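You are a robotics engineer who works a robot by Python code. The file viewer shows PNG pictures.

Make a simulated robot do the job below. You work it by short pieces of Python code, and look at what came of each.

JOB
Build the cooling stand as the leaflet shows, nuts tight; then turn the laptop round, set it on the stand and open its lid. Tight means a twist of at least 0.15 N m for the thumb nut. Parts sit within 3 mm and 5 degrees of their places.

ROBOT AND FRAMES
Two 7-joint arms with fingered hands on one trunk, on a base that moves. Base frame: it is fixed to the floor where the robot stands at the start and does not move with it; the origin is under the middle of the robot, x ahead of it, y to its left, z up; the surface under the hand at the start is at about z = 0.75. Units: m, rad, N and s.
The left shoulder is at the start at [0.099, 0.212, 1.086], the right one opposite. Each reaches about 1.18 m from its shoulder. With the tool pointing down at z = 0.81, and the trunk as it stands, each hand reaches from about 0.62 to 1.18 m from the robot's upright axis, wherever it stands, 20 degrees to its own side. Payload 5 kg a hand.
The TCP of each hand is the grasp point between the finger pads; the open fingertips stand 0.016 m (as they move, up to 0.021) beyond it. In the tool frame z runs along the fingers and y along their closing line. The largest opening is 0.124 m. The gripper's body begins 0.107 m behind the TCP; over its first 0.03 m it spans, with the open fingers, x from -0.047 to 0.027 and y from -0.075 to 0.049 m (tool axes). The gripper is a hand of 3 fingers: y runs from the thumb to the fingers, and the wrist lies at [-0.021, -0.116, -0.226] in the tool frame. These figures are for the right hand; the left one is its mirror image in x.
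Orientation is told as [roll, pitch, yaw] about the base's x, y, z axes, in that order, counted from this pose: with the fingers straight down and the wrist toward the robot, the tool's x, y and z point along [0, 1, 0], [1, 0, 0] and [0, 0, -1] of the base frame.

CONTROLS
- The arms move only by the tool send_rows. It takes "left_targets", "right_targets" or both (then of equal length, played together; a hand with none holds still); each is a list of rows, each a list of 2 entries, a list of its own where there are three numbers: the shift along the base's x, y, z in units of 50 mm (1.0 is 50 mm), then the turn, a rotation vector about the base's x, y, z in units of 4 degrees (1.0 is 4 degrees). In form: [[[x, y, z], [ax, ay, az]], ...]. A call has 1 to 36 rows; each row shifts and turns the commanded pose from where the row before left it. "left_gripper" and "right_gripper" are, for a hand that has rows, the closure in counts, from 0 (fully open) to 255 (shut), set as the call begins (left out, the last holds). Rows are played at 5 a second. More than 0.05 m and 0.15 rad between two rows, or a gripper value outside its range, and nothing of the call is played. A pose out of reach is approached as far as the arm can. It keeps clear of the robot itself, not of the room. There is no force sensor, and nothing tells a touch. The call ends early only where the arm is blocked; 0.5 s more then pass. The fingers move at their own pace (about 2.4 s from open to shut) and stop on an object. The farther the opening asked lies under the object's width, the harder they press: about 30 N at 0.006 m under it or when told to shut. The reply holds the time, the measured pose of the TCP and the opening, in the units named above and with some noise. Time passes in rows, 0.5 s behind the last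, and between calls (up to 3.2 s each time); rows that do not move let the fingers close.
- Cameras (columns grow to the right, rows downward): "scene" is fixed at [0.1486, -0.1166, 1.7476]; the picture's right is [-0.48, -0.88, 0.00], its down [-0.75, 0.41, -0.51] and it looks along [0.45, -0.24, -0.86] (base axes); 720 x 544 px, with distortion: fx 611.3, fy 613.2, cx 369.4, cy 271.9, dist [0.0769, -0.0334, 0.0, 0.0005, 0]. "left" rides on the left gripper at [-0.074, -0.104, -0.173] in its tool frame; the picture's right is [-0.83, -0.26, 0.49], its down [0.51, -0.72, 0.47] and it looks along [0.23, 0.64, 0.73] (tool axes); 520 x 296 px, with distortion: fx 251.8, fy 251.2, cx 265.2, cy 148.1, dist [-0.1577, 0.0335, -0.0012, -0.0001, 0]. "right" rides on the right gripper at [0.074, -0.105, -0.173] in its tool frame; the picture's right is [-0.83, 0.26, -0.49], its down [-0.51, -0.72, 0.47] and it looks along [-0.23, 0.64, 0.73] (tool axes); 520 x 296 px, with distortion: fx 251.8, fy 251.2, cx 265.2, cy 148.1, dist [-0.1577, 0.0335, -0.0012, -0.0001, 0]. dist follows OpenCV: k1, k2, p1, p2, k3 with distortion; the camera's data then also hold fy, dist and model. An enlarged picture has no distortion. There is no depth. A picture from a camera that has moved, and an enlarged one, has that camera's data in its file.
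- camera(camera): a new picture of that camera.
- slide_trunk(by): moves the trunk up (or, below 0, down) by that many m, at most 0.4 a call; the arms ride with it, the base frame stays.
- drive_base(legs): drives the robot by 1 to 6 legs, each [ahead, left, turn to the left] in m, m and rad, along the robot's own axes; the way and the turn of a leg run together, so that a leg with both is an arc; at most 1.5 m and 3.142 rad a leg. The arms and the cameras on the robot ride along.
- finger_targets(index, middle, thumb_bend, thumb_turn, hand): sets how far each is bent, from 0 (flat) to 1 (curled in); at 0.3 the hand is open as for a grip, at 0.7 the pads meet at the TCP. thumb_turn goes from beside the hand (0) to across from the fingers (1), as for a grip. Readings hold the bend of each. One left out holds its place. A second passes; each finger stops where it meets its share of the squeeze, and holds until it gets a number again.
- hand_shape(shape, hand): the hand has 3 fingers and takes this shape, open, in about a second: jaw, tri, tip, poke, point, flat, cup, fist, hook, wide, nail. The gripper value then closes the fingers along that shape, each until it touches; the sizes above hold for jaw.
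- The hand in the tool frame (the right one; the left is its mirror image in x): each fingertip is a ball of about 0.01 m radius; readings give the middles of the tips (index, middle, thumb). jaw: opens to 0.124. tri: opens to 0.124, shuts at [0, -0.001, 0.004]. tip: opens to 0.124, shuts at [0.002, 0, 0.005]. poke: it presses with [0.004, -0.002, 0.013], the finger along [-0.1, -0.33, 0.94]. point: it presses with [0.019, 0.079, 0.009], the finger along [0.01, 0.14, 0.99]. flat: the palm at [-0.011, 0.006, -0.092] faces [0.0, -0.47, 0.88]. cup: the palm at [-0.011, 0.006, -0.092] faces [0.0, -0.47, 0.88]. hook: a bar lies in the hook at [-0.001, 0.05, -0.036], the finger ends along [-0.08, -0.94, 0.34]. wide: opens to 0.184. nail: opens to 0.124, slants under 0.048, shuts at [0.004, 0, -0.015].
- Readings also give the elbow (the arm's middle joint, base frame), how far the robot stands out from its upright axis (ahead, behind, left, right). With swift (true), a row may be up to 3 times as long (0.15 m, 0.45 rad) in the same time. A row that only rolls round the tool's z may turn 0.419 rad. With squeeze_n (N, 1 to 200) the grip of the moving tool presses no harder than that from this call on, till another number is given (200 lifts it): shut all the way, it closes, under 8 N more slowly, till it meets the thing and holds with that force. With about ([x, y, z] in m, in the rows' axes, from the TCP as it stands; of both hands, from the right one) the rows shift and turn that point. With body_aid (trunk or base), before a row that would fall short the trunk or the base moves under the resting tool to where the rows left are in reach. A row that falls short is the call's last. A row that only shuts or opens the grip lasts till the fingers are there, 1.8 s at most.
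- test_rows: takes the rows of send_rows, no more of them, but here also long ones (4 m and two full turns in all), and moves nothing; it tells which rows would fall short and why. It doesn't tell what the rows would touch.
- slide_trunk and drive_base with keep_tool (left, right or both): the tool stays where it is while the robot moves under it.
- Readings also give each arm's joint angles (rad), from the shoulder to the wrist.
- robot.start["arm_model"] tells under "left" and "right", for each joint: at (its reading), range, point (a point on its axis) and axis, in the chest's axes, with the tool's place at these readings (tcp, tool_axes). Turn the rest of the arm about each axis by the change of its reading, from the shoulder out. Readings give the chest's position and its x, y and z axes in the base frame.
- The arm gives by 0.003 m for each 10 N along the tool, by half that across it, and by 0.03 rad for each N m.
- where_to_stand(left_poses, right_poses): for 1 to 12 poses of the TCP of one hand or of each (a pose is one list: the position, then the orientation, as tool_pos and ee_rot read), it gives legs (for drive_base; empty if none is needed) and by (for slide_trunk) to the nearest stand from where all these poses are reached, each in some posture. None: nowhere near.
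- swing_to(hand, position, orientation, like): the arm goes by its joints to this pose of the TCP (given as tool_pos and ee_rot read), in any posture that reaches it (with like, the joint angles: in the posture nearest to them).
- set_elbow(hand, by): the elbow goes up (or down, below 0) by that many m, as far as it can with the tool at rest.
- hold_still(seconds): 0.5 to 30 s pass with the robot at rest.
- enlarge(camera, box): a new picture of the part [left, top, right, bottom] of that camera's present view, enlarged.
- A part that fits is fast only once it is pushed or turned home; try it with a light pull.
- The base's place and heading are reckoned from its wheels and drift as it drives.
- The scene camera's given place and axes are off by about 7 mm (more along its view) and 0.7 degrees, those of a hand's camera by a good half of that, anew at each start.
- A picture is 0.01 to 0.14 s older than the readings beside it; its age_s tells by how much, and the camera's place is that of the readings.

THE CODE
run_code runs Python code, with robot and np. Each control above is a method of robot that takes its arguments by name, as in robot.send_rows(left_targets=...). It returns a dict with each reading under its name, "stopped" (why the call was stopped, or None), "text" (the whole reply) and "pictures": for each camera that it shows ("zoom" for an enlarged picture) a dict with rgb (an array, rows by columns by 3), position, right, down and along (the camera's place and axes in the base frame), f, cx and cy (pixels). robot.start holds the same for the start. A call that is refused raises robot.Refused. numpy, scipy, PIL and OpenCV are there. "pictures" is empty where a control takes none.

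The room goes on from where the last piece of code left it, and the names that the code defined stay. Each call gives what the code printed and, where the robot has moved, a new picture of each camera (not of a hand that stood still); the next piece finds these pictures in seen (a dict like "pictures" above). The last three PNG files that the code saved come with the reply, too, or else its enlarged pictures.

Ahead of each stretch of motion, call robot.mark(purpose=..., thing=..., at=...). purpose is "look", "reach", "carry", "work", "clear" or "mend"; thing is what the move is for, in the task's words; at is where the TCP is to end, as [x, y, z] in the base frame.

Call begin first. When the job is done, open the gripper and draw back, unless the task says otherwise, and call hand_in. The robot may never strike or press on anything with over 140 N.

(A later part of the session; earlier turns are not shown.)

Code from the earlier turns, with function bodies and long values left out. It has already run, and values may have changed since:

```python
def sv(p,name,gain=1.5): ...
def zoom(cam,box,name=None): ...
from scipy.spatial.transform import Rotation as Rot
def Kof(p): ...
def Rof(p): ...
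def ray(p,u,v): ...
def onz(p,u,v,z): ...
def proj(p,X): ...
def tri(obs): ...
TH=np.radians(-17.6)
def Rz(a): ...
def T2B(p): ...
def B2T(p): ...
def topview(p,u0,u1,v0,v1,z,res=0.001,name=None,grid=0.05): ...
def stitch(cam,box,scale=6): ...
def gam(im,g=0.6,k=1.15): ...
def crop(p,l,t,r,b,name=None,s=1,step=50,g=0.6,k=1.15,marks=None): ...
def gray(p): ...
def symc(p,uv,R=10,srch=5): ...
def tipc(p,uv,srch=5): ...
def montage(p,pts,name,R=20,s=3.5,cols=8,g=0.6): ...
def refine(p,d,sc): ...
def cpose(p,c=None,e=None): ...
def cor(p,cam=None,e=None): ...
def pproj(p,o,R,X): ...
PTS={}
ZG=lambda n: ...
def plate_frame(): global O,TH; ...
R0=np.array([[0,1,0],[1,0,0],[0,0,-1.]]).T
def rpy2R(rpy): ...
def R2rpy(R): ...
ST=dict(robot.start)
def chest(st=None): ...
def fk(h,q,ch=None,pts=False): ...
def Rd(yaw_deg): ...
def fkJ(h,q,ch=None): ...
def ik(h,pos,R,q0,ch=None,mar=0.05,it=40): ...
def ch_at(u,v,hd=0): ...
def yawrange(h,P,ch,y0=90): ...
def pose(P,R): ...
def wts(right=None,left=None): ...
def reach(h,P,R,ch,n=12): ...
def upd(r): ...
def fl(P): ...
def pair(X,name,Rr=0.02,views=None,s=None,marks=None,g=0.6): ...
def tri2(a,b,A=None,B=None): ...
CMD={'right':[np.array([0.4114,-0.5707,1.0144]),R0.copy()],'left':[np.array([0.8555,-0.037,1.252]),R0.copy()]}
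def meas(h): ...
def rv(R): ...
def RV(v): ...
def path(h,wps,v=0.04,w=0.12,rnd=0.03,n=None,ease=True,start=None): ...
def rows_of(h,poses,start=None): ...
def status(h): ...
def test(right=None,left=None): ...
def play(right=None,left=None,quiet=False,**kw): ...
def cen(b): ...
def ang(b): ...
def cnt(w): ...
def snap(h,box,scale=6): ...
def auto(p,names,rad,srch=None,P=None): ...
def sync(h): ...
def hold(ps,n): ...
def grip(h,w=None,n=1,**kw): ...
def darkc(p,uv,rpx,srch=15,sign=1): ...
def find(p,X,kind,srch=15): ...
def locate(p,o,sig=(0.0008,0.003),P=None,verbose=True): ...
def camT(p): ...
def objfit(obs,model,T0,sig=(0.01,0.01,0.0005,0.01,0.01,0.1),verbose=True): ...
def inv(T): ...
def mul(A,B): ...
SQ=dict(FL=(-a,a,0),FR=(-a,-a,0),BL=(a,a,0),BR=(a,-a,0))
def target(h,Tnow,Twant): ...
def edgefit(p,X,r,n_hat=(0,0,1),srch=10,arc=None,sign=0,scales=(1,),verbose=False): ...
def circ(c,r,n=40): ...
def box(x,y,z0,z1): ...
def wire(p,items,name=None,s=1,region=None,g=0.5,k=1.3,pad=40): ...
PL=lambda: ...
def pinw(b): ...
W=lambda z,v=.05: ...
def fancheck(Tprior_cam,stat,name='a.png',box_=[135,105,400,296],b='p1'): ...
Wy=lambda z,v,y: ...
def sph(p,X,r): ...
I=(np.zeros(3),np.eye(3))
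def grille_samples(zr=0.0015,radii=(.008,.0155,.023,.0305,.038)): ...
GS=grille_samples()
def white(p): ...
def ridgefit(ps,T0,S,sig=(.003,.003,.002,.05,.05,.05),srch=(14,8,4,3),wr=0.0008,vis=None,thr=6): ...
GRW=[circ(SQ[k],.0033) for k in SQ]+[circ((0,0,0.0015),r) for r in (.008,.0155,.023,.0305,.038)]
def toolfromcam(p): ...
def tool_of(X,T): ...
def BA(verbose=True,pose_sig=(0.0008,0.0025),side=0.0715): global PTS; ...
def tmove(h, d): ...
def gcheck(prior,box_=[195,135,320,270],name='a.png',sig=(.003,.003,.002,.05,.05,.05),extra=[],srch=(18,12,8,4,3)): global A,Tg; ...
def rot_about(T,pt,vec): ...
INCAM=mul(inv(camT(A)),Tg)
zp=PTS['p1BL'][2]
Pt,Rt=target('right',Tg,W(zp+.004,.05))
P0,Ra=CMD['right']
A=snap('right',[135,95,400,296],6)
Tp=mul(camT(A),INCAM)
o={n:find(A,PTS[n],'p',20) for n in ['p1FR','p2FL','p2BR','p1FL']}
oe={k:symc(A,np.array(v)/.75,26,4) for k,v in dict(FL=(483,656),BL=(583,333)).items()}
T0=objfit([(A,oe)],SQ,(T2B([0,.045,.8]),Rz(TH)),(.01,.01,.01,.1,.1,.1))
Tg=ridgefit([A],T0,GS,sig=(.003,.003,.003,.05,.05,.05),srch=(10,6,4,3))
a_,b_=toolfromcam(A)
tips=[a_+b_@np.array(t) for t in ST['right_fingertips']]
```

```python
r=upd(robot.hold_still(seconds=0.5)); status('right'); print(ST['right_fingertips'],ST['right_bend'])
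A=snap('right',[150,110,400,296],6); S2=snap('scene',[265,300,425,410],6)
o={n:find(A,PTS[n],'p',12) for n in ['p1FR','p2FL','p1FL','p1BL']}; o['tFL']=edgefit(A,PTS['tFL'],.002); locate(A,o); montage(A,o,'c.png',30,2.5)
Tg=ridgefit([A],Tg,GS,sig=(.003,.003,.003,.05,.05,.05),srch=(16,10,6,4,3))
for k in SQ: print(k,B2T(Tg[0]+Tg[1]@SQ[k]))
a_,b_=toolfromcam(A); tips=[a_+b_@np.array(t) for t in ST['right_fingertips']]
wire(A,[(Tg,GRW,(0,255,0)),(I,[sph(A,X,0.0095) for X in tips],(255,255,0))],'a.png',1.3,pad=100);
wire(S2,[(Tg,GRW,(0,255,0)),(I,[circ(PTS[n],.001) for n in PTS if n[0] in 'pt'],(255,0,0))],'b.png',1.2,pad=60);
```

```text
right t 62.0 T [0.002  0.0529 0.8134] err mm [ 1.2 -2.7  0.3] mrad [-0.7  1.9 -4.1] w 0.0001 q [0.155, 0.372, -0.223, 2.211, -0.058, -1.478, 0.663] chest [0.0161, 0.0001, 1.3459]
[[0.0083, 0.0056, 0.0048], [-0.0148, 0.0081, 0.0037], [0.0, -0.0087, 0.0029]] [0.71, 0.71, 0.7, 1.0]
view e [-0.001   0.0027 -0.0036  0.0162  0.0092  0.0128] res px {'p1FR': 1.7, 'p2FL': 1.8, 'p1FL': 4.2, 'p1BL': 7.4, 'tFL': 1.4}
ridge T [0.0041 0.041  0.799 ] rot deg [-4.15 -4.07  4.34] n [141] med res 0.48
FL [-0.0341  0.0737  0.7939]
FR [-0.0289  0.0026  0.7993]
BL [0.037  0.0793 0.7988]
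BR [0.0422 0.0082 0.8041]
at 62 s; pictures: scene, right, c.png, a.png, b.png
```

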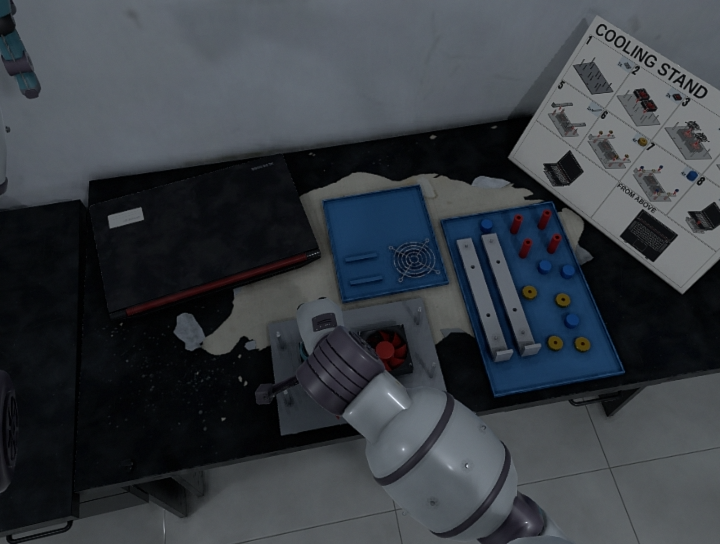

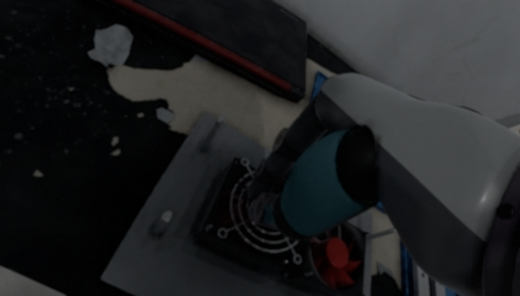

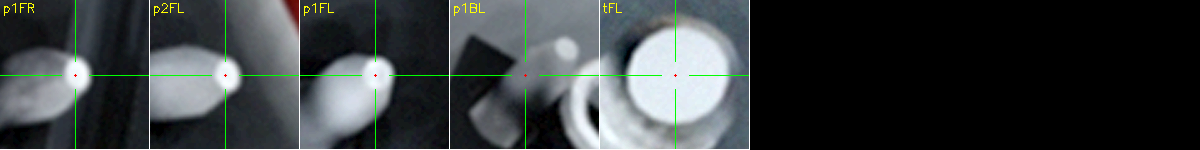

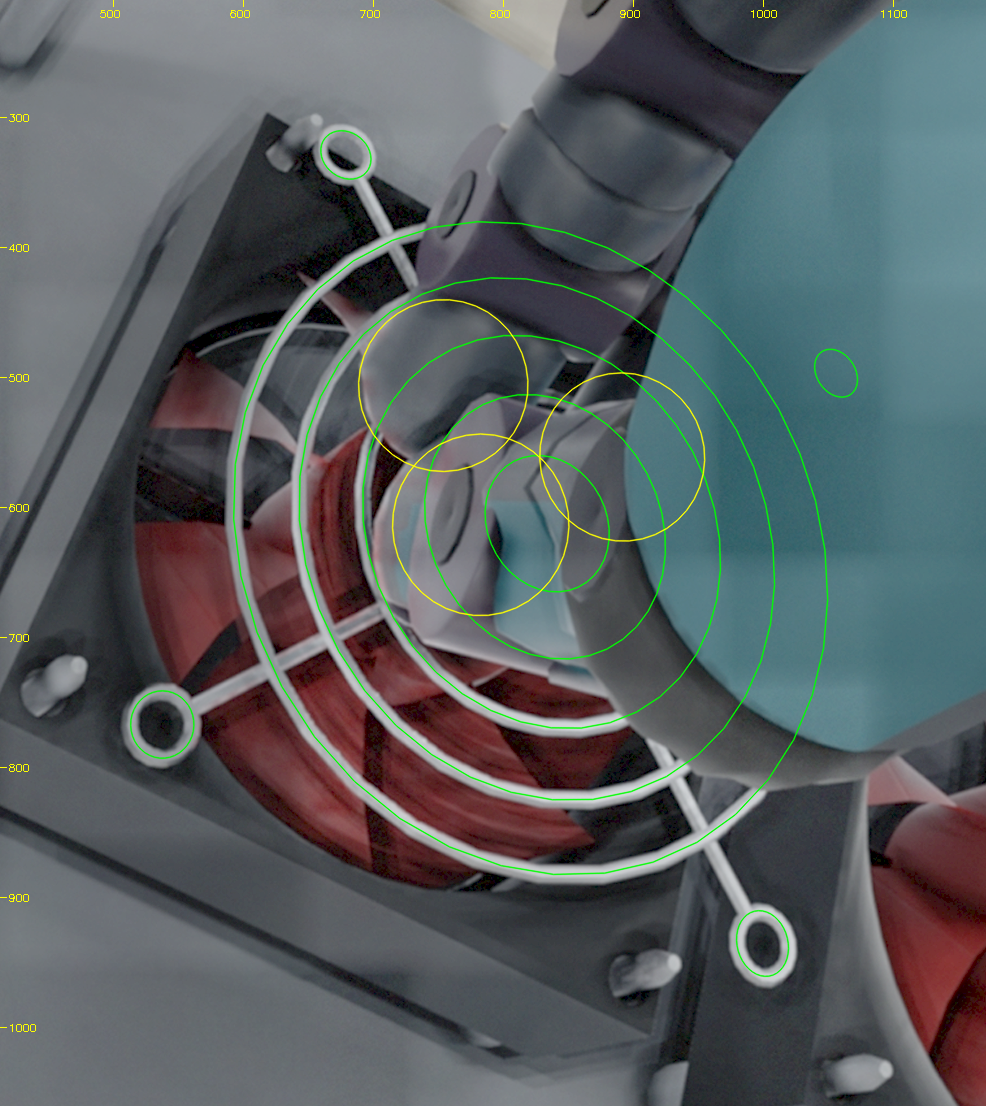

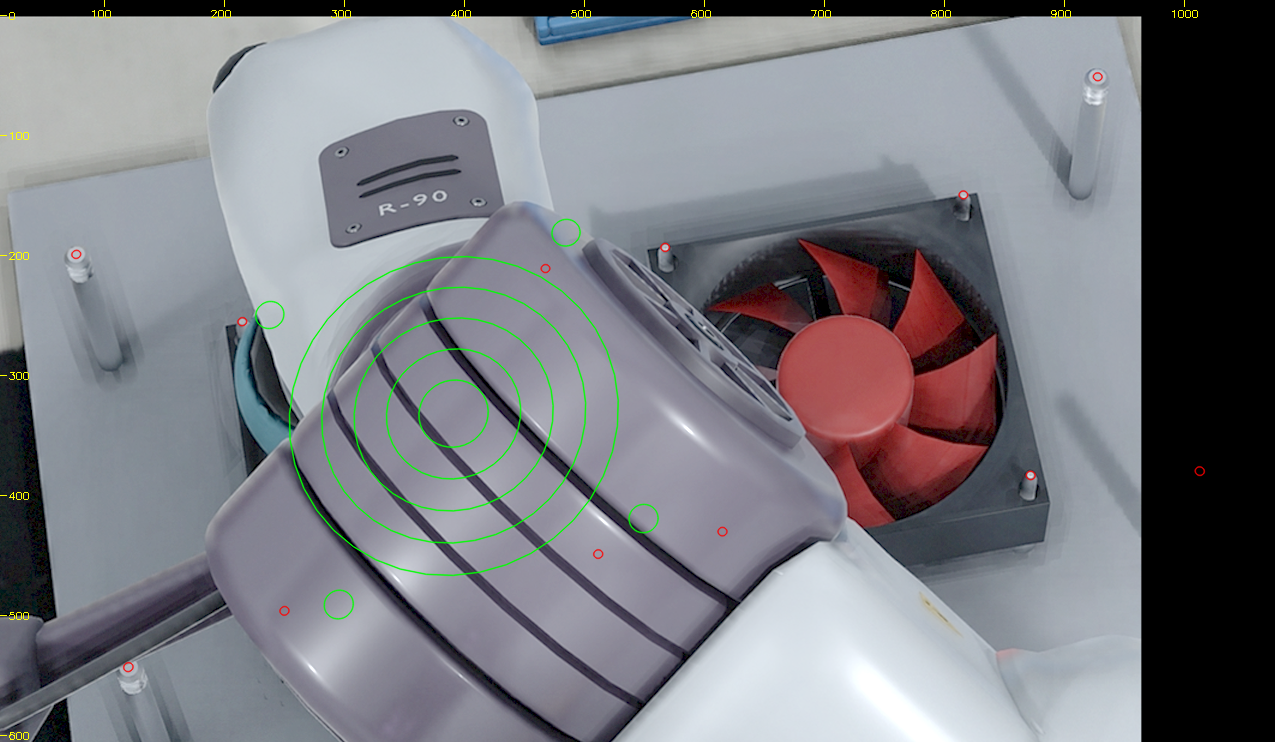

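```python
robot.mark(purpose='mend',thing='grille',at=fl(CMD['right'][0]))
sync('right')
play([tmove('right',(0,0,.007))],quiet=True)
play(hold([tmove('right',(0.001,-.002,.003)),tmove('right',(0.002,-.005,.005))],6),right_gripper=cnt(0.09),squeeze_n=200)
print(ST['right_fingertips'])
A=snap('right',[130,100,400,296],6)
def pinfind(p,n,srch=10):
    # small bright disc on top of a pin
    return edgefit(p,PTS[n],0.0007,srch=srch,sign=-1)
o={n:pinfind(A,n) for n in ['p1FL','p1BL','p2FR']}; o['tFL']=edgefit(A,PTS['tFL'],.002); o['tBL']=edgefit(A,PTS['tBL'],.002); locate(A,o); montage(A,o,'c.png',30,2.5)
Tg=ridgefit([A],Tg,GS,sig=(.003,.003,.003,.05,.05,.05),srch=(24,16,10,6,4,3))
for k in SQ: print(k,B2T(Tg[0]+Tg[1]@SQ[k]))
a_,b_=toolfromcam(A); tips=[a_+b_@np.array(t) for t in ST['right_fingertips']]
wire(A,[(Tg,GRW,(0,255,0)),(I,[sph(A,X,0.0095) for X in tips],(255,255,0))],'a.png',1.2,pad=100);
```

```text
right t 64.6 T [0.0026 0.049  0.8243] err mm [-1.4  1.1 -1.1] mrad [2. 2. 2.] w 0.0896 q [0.162, 0.379, -0.209, 2.229, -0.038, -1.501, 0.654] chest [0.0163, -0.0, 1.346]
[[0.0073, 0.0542, 0.0042], [-0.0164, 0.0541, 0.0046], [0.0, -0.0552, 0.0035]]
view e [-0.0002 -0.0004 -0.0007 -0.0032  0.0006 -0.0004] res px {'p1FL': 0.7, 'p1BL': 0.1, 'p2FR': 0.3, 'tFL': 0.6, 'tBL': 0.3}
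ridge T [0.0041 0.0411 0.7973] rot deg [-4.56 -2.6   4.7 ] n [221] med res 0.25
FL [-0.0344  0.0736  0.7928]
FR [-0.0287  0.0026  0.7987]
BL [0.0368 0.0796 0.7958]
BR [0.0425 0.0085 0.8017]
at 65 s; pictures: scene, right, c.png, a.png
```

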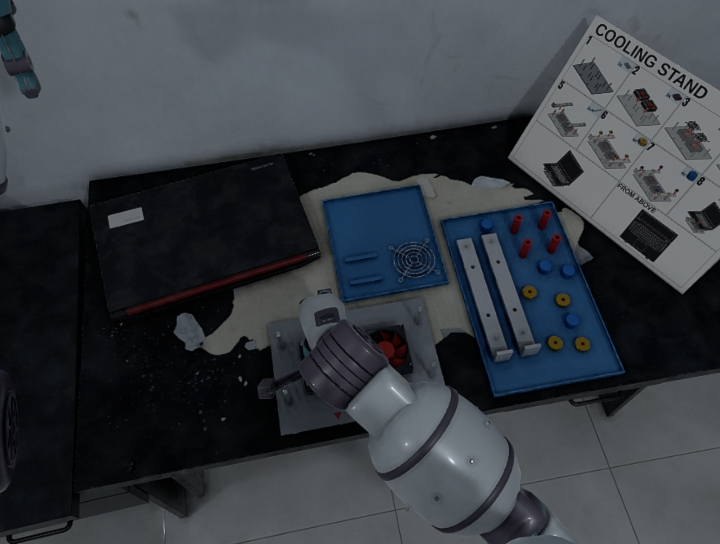

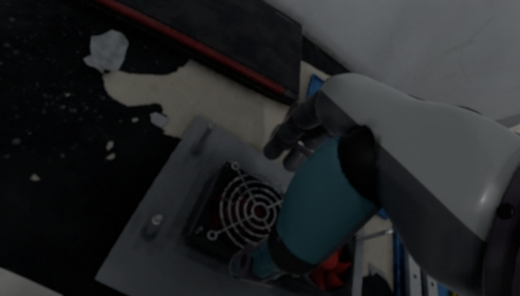

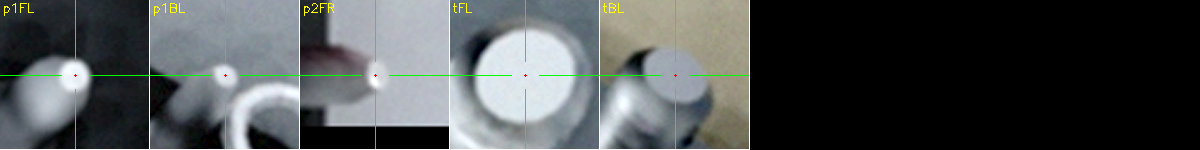

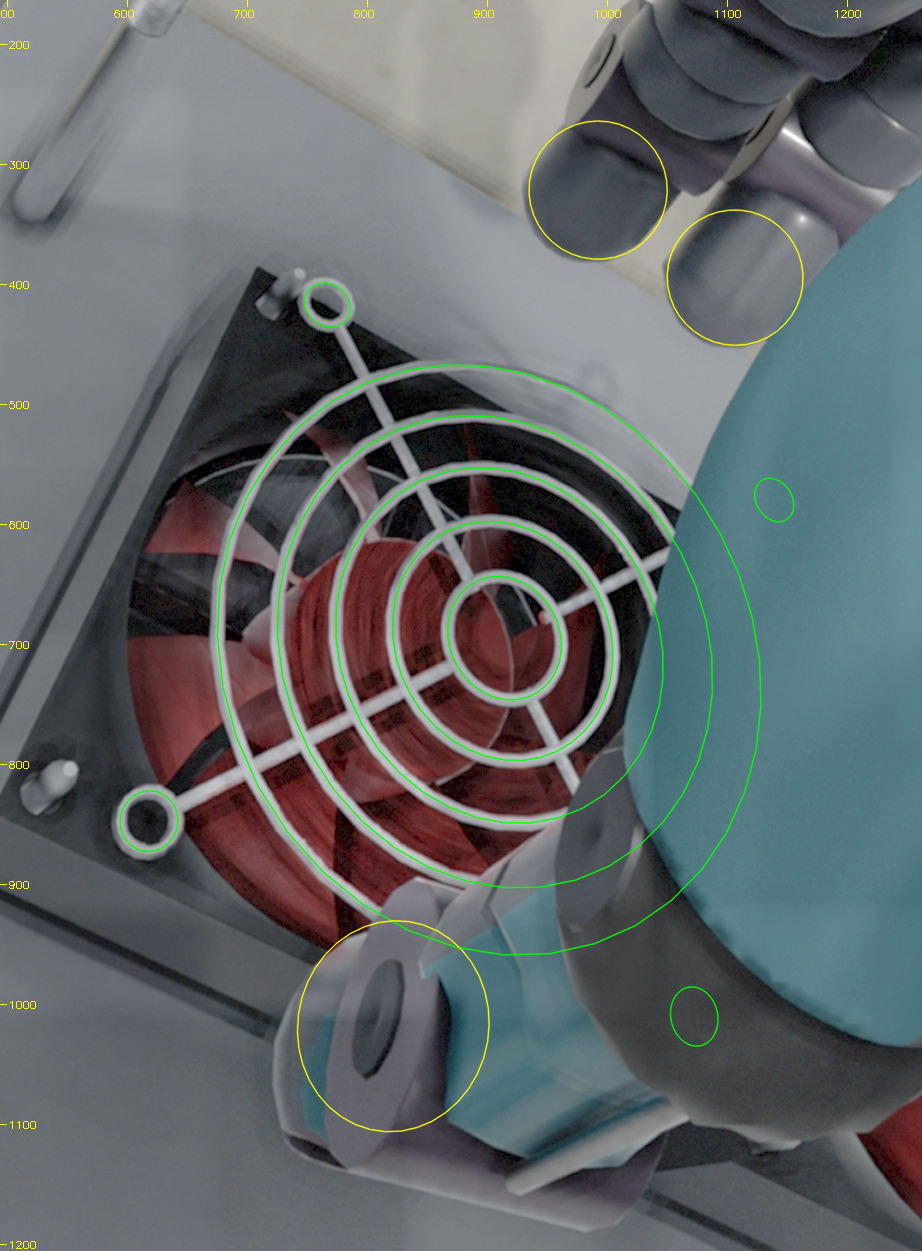

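```python
def RT(roll,pitch,yaw): # tool orientation from angles in the table's frame, degrees
    return Rz(TH)@Rot.from_euler('xyz',[roll,pitch,yaw],degrees=True).as_matrix()@R0
def truetool(A): return toolfromcam(cor_e(A))
def cor_e(p):
    # picture pose with only this view's own correction (no mount error)
    q=dict(p); e=p.get('e',np.zeros(6)); R=Rof(p); R2=R@RV(e[3:]); q.update(position=p['position']+R@e[:3],right=R2[:,0],down=R2[:,1],along=R2[:,2]); return q
Tt=truetool(A); print('tool',B2T(Tt[0]),B2T(CMD['right'][0]))
Rg=RT(-4.56,1.2,2.0); G=Tg[0]+Rg@[0.0035,-0.0002,-0.0062]; print(B2T(G))
Tc=target('right',Tt,(G,Rg))
play(hold(path('right',[(Tc[0]+[0,0,0.010],Tc[1]),(Tc[0]+[0,0,0.004],Tc[1])],v=0.005,rnd=0.002),2),right_gripper=cnt(0.080))
def gcheck2(prior,stat=('p1FL','p1BL','tFL','tBL'),box_=[135,95,320,270],sig=(.003,.003,.003,.05,.05,.05)):
    global A,Tg,Tt
    A=snap('right',box_,6)
    o={n:(pinfind(A,n) if n[0]=='p' else edgefit(A,PTS[n],.002)) for n in stat}; locate(A,o); montage(A,o,'c.png',30,2.5)
    Tg=ridgefit([A],prior if prior is not None else mul(camT(A),INCAM),GS,sig=sig,srch=(20,12,8,4,3)); Tt=truetool(A)
    print('tool',B2T(Tt[0]),np.degrees(rv(Rz(TH).T@Tt[1]@R0.T)).round(2),'grille in tool',tool_of(Tg[0],Tt),'tips',ST['right_fingertips'])
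    print({k:(1000*B2T(Tg[0]+Tg[1]@SQ[k])).round(1).tolist() for k in SQ})
    tips=[Tt[0]+Tt[1]@np.array(t) for t in ST['right_fingertips']]
    wire(A,[(Tg,GRW,(0,255,0)),(I,[sph(A,X,0.0095) for X in tips],(255,255,0))],'a.png',1.2,pad=60)
gcheck2(Tg)
```

```text
tool [0.0035 0.0494 0.8251] [0.004  0.0479 0.8254]
[0.0039 0.0451 0.8032]
right t 66.7 T [0.005 0.044 0.808] err mm [0.6 0.4 0.5] mrad [ 1.3 -1.7  3.6] w 0.0787 q [0.185, 0.401, -0.253, 2.189, -0.063, -1.522, 0.627] chest [0.0165, -0.0, 1.3455]
view e [ 0.     -0.0008 -0.0004 -0.002   0.0006  0.0003] res px {'p1FL': 0.9, 'p1BL': 0.5, 'tFL': 0.8, 'tBL': 0.5}
ridge T [0.0041 0.0411 0.7971] rot deg [-4.36 -2.57  4.7 ] n [217] med res 0.26
tool [0.0048 0.0448 0.8068] [-4.61  0.86  2.07] grille in tool [-0.0028 -0.0007  0.01  ] tips [[0.0086, 0.0504, 0.0055], [-0.0159, 0.0506, 0.0051], [0.0002, -0.051, 0.0025]]
{'FL': [-34.3, 73.7, 792.8], 'FR': [-28.6, 2.6, 798.4], 'BL': [36.9, 79.6, 795.8], 'BR': [42.6, 8.6, 801.3]}
at 67 s; pictures: scene, right, c.png, a.png
```

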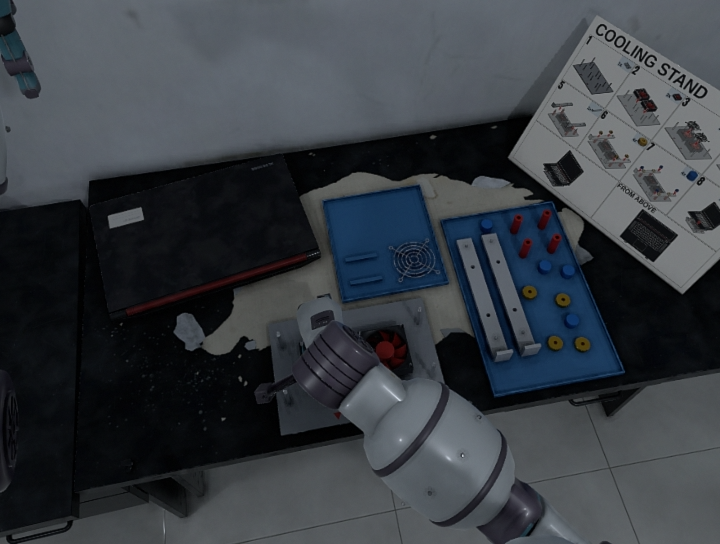

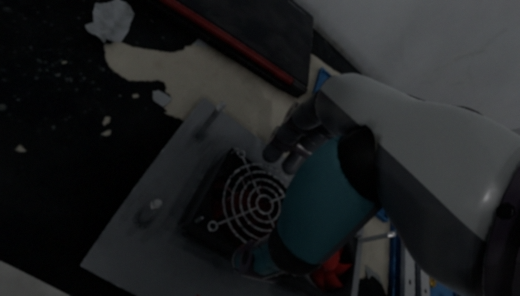

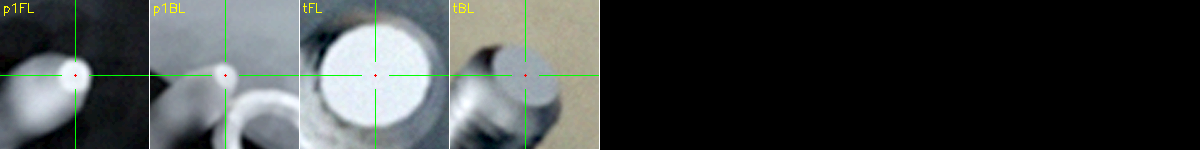

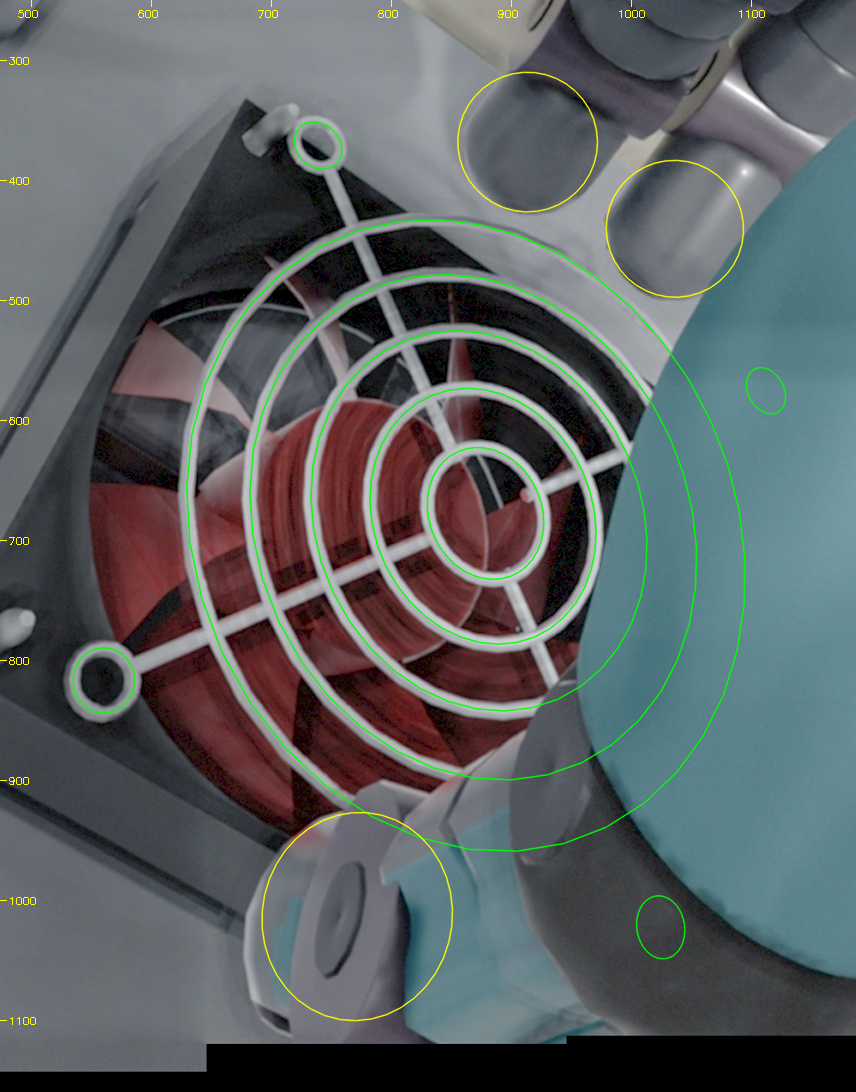

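```python
play(hold([tmove('right',(-.0006,0.0003,-.002)),tmove('right',(-.0008,0.0005,-.004))],1))
gcheck2(Tg)
```

```text
right t 67.5 T [0.0032 0.0446 0.8036] err mm [-0.4  0.6  0.1] mrad [ 1.3 -1.7  3.6] w 0.0787 q [0.182, 0.398, -0.257, 2.183, -0.068, -1.515, 0.628] chest [0.0166, -0.0001, 1.3455]
view e [ 0.      0.0001 -0.0011 -0.0026  0.0017  0.0007] res px {'p1FL': 0.6, 'p1BL': 0.6, 'tFL': 0.4, 'tBL': 0.3}
ridge T [0.004  0.0411 0.7973] rot deg [-4.42 -2.44  4.7 ] n [206] med res 0.26
tool [0.0037 0.0459 0.8035] [-4.66  1.04  2.07] grille in tool [-0.0042  0.0003  0.0066] tips [[0.0086, 0.0504, 0.0055], [-0.0159, 0.0506, 0.0051], [0.0002, -0.051, 0.0025]]
{'FL': [-34.4, 73.7, 793.1], 'FR': [-28.7, 2.6, 798.7], 'BL': [36.8, 79.6, 795.9], 'BR': [42.5, 8.6, 801.5]}
at 68 s; pictures: scene, right, c.png, a.png
```

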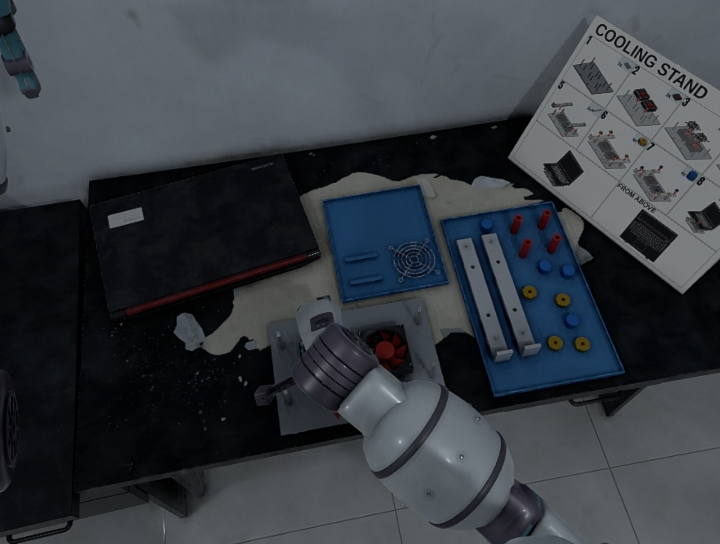

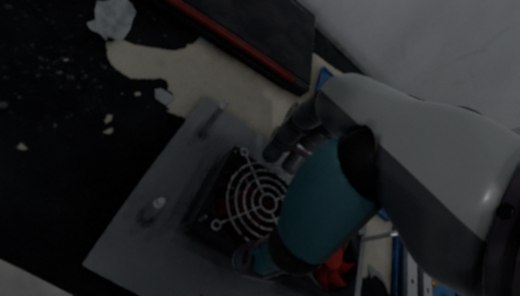

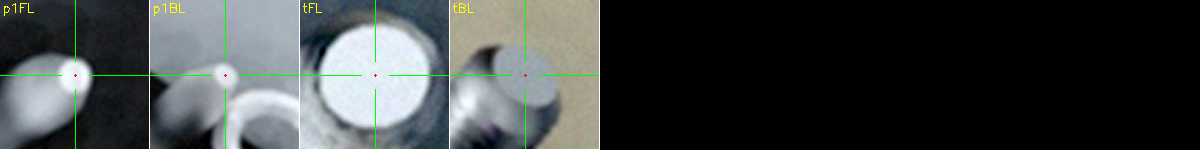

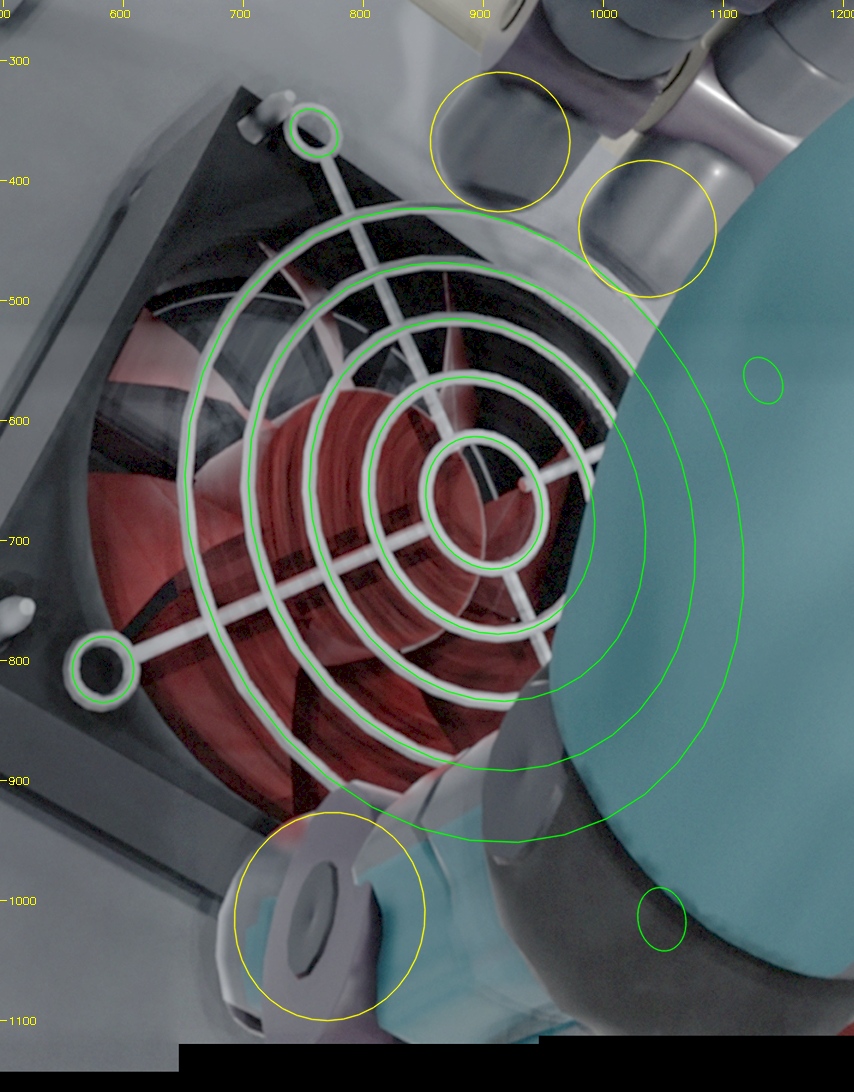

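```python
play([tmove('right',(0,-0.0004,-.0012))],quiet=True)
grip('right',0.0705,n=2,squeeze_n=8)
gcheck2(Tg)
```

```text
right t 69.5 T [0.0032 0.046  0.8041] err mm [-0.4  2.4  1.8] mrad [ 0.3 -0.7  2.6] w 0.0652 q [0.183, 0.398, -0.257, 2.183, -0.066, -1.517, 0.628] chest [0.0165, 0.0001, 1.3456]
tips [[0.0081, 0.0429, 0.0056], [-0.0151, 0.045, 0.0048], [-0.0007, -0.0412, 0.0023]] bend [0.48, 0.48, 0.5, 1.0]
view e [-0.      0.0002 -0.001  -0.0028  0.0016  0.0006] res px {'p1FL': 0.7, 'p1BL': 0.7, 'tFL': 0.5, 'tBL': 0.4}
ridge T [-0.0036  0.049   0.8081] rot deg [ 4.63 -5.17  2.97] n [55] med res 0.79
tool [0.0038 0.046  0.8039] [-4.64  1.05  2.05] grille in tool [ 0.003  -0.0074 -0.0043] tips [[0.0081, 0.0429, 0.0056], [-0.0151, 0.045, 0.0048], [-0.0007, -0.0412, 0.0023]]
{'FL': [-41.1, 82.9, 807.6], 'FR': [-37.1, 11.7, 802.1], 'BL': [30.0, 86.3, 814.2], 'BR': [34.0, 15.1, 808.6]}
at 70 s; pictures: scene, right, c.png, a.png
```

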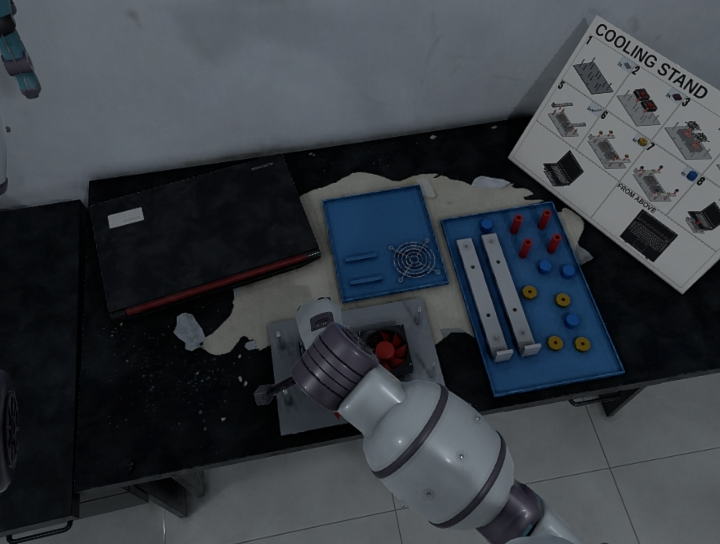

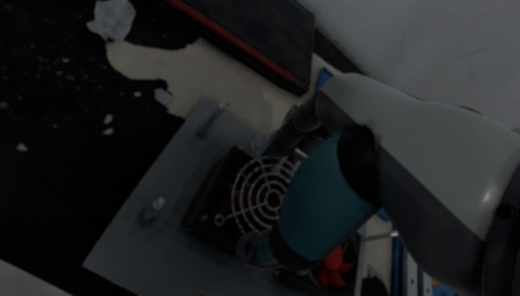

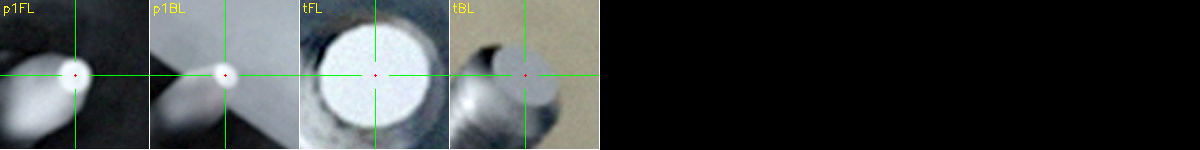

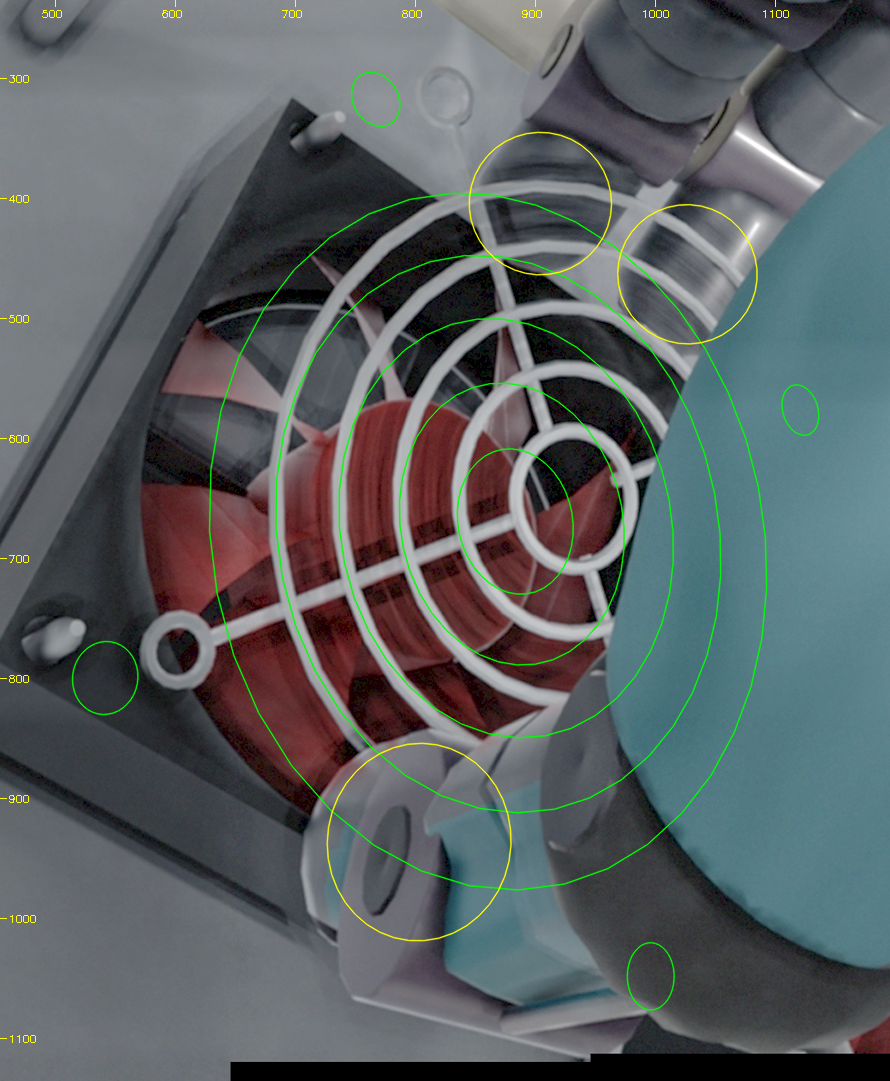

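```python
M3=dict(SQ); M3['C']=(0,0,.0015)
T0=objfit([(A,dict(FL=np.array([601.5,776.7]),BL=np.array([824.8,314.2]),C=np.array([932,651.7])))],M3,(T2B([0.008,.04,.803]),Rz(TH)@RV([0,-.2,0])),(.01,.01,.01,.2,.2,.2))
Tg=ridgefit([A],T0,GS,sig=(.003,.003,.003,.05,.05,.05),srch=(12,8,4,3))
print({k:(1000*B2T(Tg[0]+Tg[1]@SQ[k])).round(1).tolist() for k in SQ})
for nm,pt in dict(front=(-.038,0,.0015),back=(.038,0,.0015),bi=(.0368,.0095,.0015),bm=(.0368,-.0095,.0015)).items(): print(nm,B2T(Tg[0]+Tg[1]@pt),tool_of(Tg[0]+Tg[1]@pt,Tt))
tips=[Tt[0]+Tt[1]@np.array(t) for t in ST['right_fingertips']]; print([B2T(t) for t in tips])
wire(A,[(Tg,GRW,(0,255,0)),(I,[sph(A,X,0.0095) for X in tips],(255,255,0))],'a.png',1.2,pad=60);
```

```text
obj T [0.0056 0.0407 0.804 ] rot deg [  1.92 -11.58   3.12] res px [0. 0. 0.]
ridge T [0.0074 0.0396 0.8017] rot deg [  0.67 -13.57   3.55] n [175] med res 0.25
{'FL': [-29.5, 73.1, 793.5], 'FR': [-25.0, 1.7, 793.1], 'BL': [39.8, 77.4, 810.2], 'BR': [44.3, 6.0, 809.9]}
front [-0.0298  0.0372  0.7942] [-0.0067 -0.0337  0.0109]
back [0.0439 0.0418 0.8121] [-0.0063  0.0397 -0.0085]
bi [0.0422 0.0512 0.8118] [ 0.0032  0.0383 -0.009 ]
bm [0.0434 0.0322 0.8118] [-0.0157  0.0388 -0.0074]
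[array([0.0463, 0.0551, 0.7968]), array([0.0493, 0.0321, 0.7995]), array([-0.0373,  0.0437,  0.8025])]
at 70 s; pictures: a.png
```

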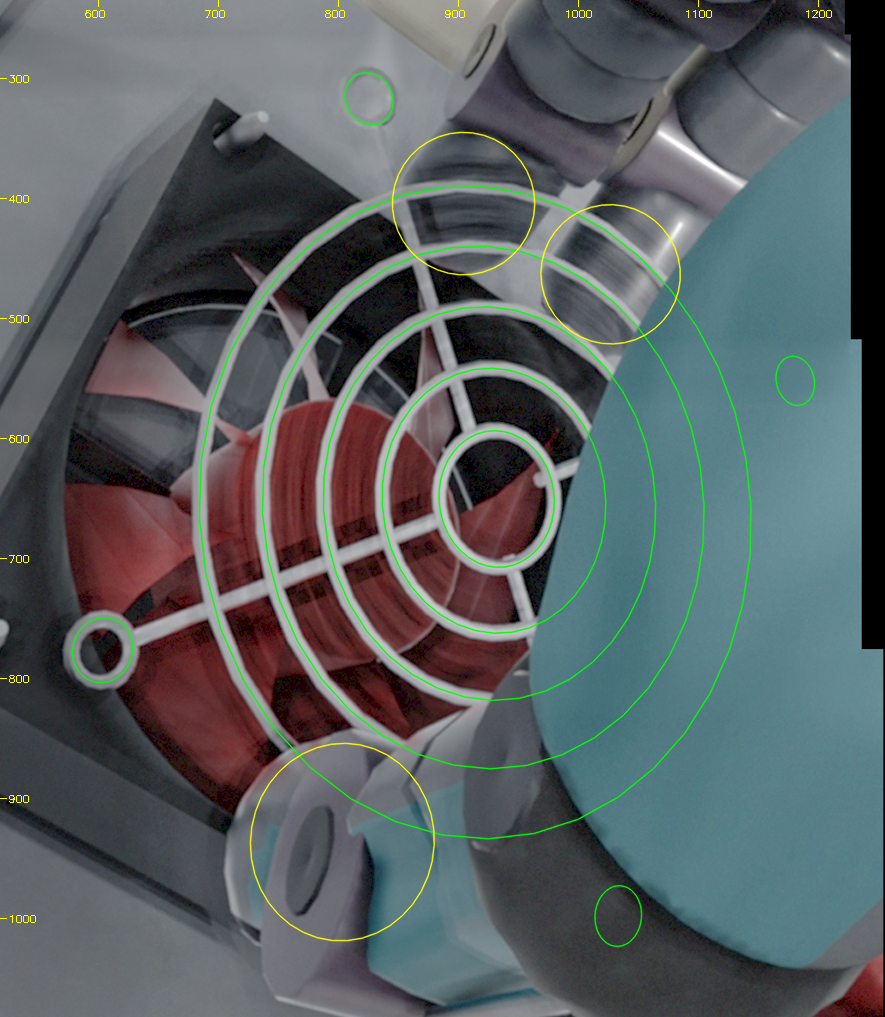

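```python
sync('right')
play([tmove('right',(0,.002,0)),tmove('right',(-0.001,.004,0))],quiet=True)
grip('right',0.086,n=2,squeeze_n=5)
P0,Ra=CMD['right']
play(path('right',[(P0+[0,0,0.012],Ra),(P0+[0,0,0.03],Rd(0))],v=0.012,rnd=0.003))
r=upd(robot.hand_shape(shape='nail',hand='right')); print(ST['right_fingertips'],ST['right_grip_width'],ST['right_bend'])
grip('right',0.04,n=1,squeeze_n=200)
A=snap('right',[130,100,330,296],6)
crop(A,0,0,A['rgb'].shape[1],A['rgb'].shape[0],'a.png',0.8,100,0.5,1.3);
```

```text
right t 71.6 T [0.0025 0.0479 0.8022] err mm [ 0.3 -2.1 -1.9] mrad [0. 0. 0.] w 0.0849 q [0.183, 0.393, -0.264, 2.183, -0.075, -1.517, 0.63] chest [0.0166, -0.0, 1.3455]
tips [[0.0084, 0.0518, 0.0046], [-0.0147, 0.0528, 0.005], [0.0007, -0.0537, 0.003]] bend [0.43, 0.42, 0.43, 0.99]
right t 73.1 T [0.0019 0.0491 0.8335] err mm [-0.3 -0.9 -0.6] mrad [ 4.  -2.   1.1] w 0.0849 q [0.171, 0.382, -0.206, 2.243, -0.026, -1.522, 0.653] chest [0.0165, -0.0001, 1.3455]
[[0.0007, 0.0704, 0.0026], [-0.0133, -0.0036, -0.0552], [0.0003, -0.0708, 0.0021]] 0.1116 [0.31, 0.92, 0.33, 0.98]
right t 76.2 T [0.0019 0.0492 0.8332] err mm [-0.3 -0.8 -0.9] mrad [ 2.  -2.   1.1] w 0.0398 q [0.171, 0.382, -0.206, 2.243, -0.026, -1.524, 0.653] chest [0.0165, -0.0, 1.3455]
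tips [[0.0041, 0.0285, -0.0142], [-0.013, -0.0042, -0.0574], [0.003, -0.029, -0.0167]] bend [0.69, 0.93, 0.5, 1.0]
at 76 s; pictures: scene, right, a.png
```

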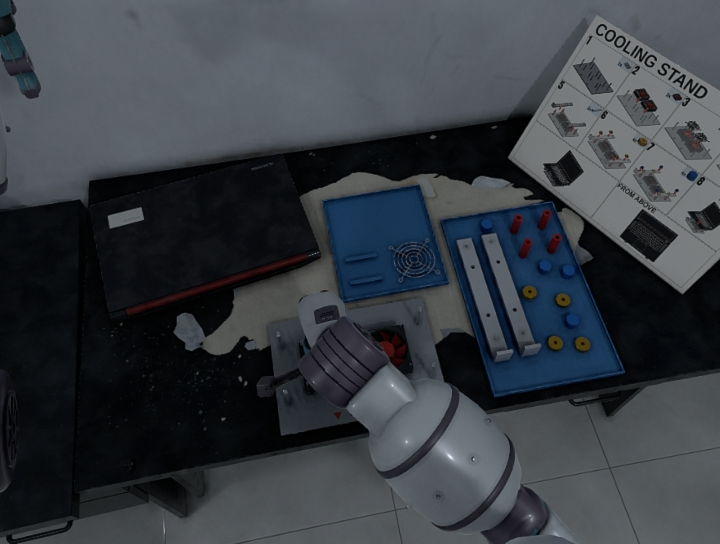

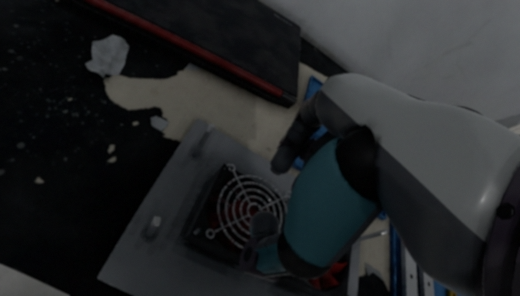

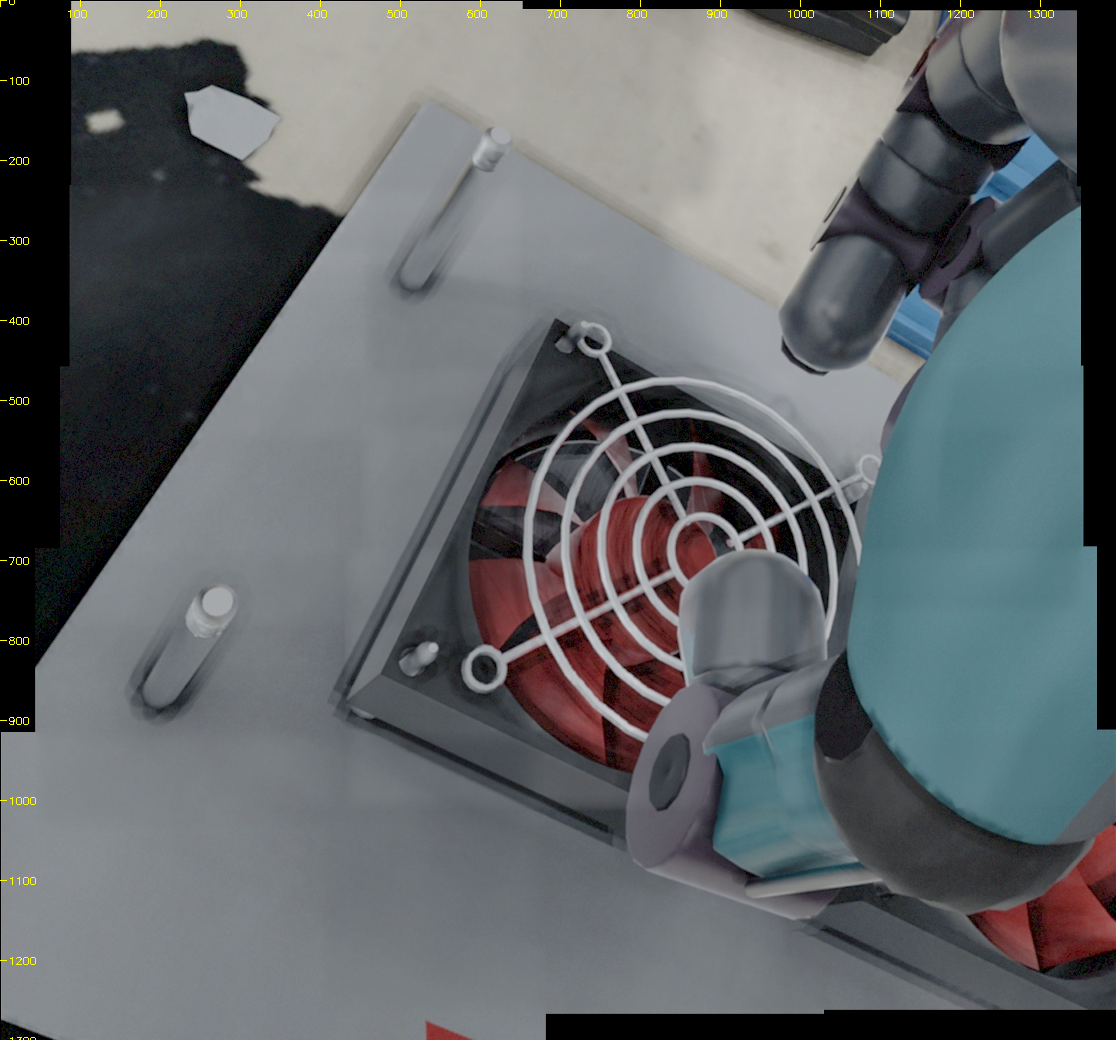

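```python
o={n:(pinfind(A,n) if n[0]=='p' else edgefit(A,PTS[n],.002)) for n in ('p1FL','tFL','tBL')}; locate(A,o); Tt=truetool(A)
def onplane_tool(p,uv,T,ax,val):
    o_,d=ray(cor(p),*uv); o_=tool_of(o_,T); d=T[1].T@d; return o_+d*(val-o_[ax])/d[ax]
print('thumb IP',onplane_tool(A,np.array([668,772])/.8,Tt,0,0.003+0.0125),'index DIP',onplane_tool(A,np.array([835,205])/.8,Tt,0,0.0041+0.011))
for uv in ((783,345),(800,365),(822,374)): print('nail',onplane_tool(A,np.array(uv)/.8,Tt,0,0.0041+(0.006 if uv[0]<790 else 0 if uv[0]<810 else -0.005)))
T0=objfit([(A,dict(FL=np.array([484,668])/.8,BL=np.array([594,340])/.8,BR=np.array([872,468])/.8,C=np.array([702,552])/.8))],M3,(T2B([0.005,.042,.797]),Rz(TH)),(.01,.01,.01,.2,.2,.2))
Tg=ridgefit([A],T0,GS,sig=(.003,.003,.003,.05,.05,.05),srch=(12,8,4,3))
print({k:(1000*B2T(Tg[0]+Tg[1]@SQ[k])).round(1).tolist() for k in SQ})
tips=[Tt[0]+Tt[1]@np.array(t) for t in ST['right_fingertips']]
wire(A,[(Tg,GRW,(0,255,0)),(I,[sph(A,X,0.0095) for X in (tips[0],tips[2])],(255,255,0))],'a.png',1.6,pad=60);
```

```text
view e [ 0.     -0.0007 -0.0007 -0.0002 -0.0001  0.0017] res px {'p1FL': 0.8, 'tFL': 0.6, 'tBL': 0.3}
thumb IP [ 0.0155 -0.0609 -0.0343] index DIP [ 0.0151  0.04   -0.0292]
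nail [ 0.0101  0.0198 -0.013 ]
nail [ 0.0041  0.0213 -0.0086]
nail [-0.0009  0.0227 -0.0078]
obj T [0.0081 0.0415 0.7894] rot deg [-0.89 -2.11  5.39] res px [1.7 0.8 1.9 2.8]
ridge T [0.007  0.0419 0.7916] rot deg [-0.2  -0.57  5.33] n [215] med res 0.27
{'FL': [-31.9, 74.1, 791.1], 'FR': [-25.3, 3.0, 791.4], 'BL': [39.3, 80.8, 791.8], 'BR': [45.9, 9.6, 792.1]}
at 76 s; pictures: a.png
```

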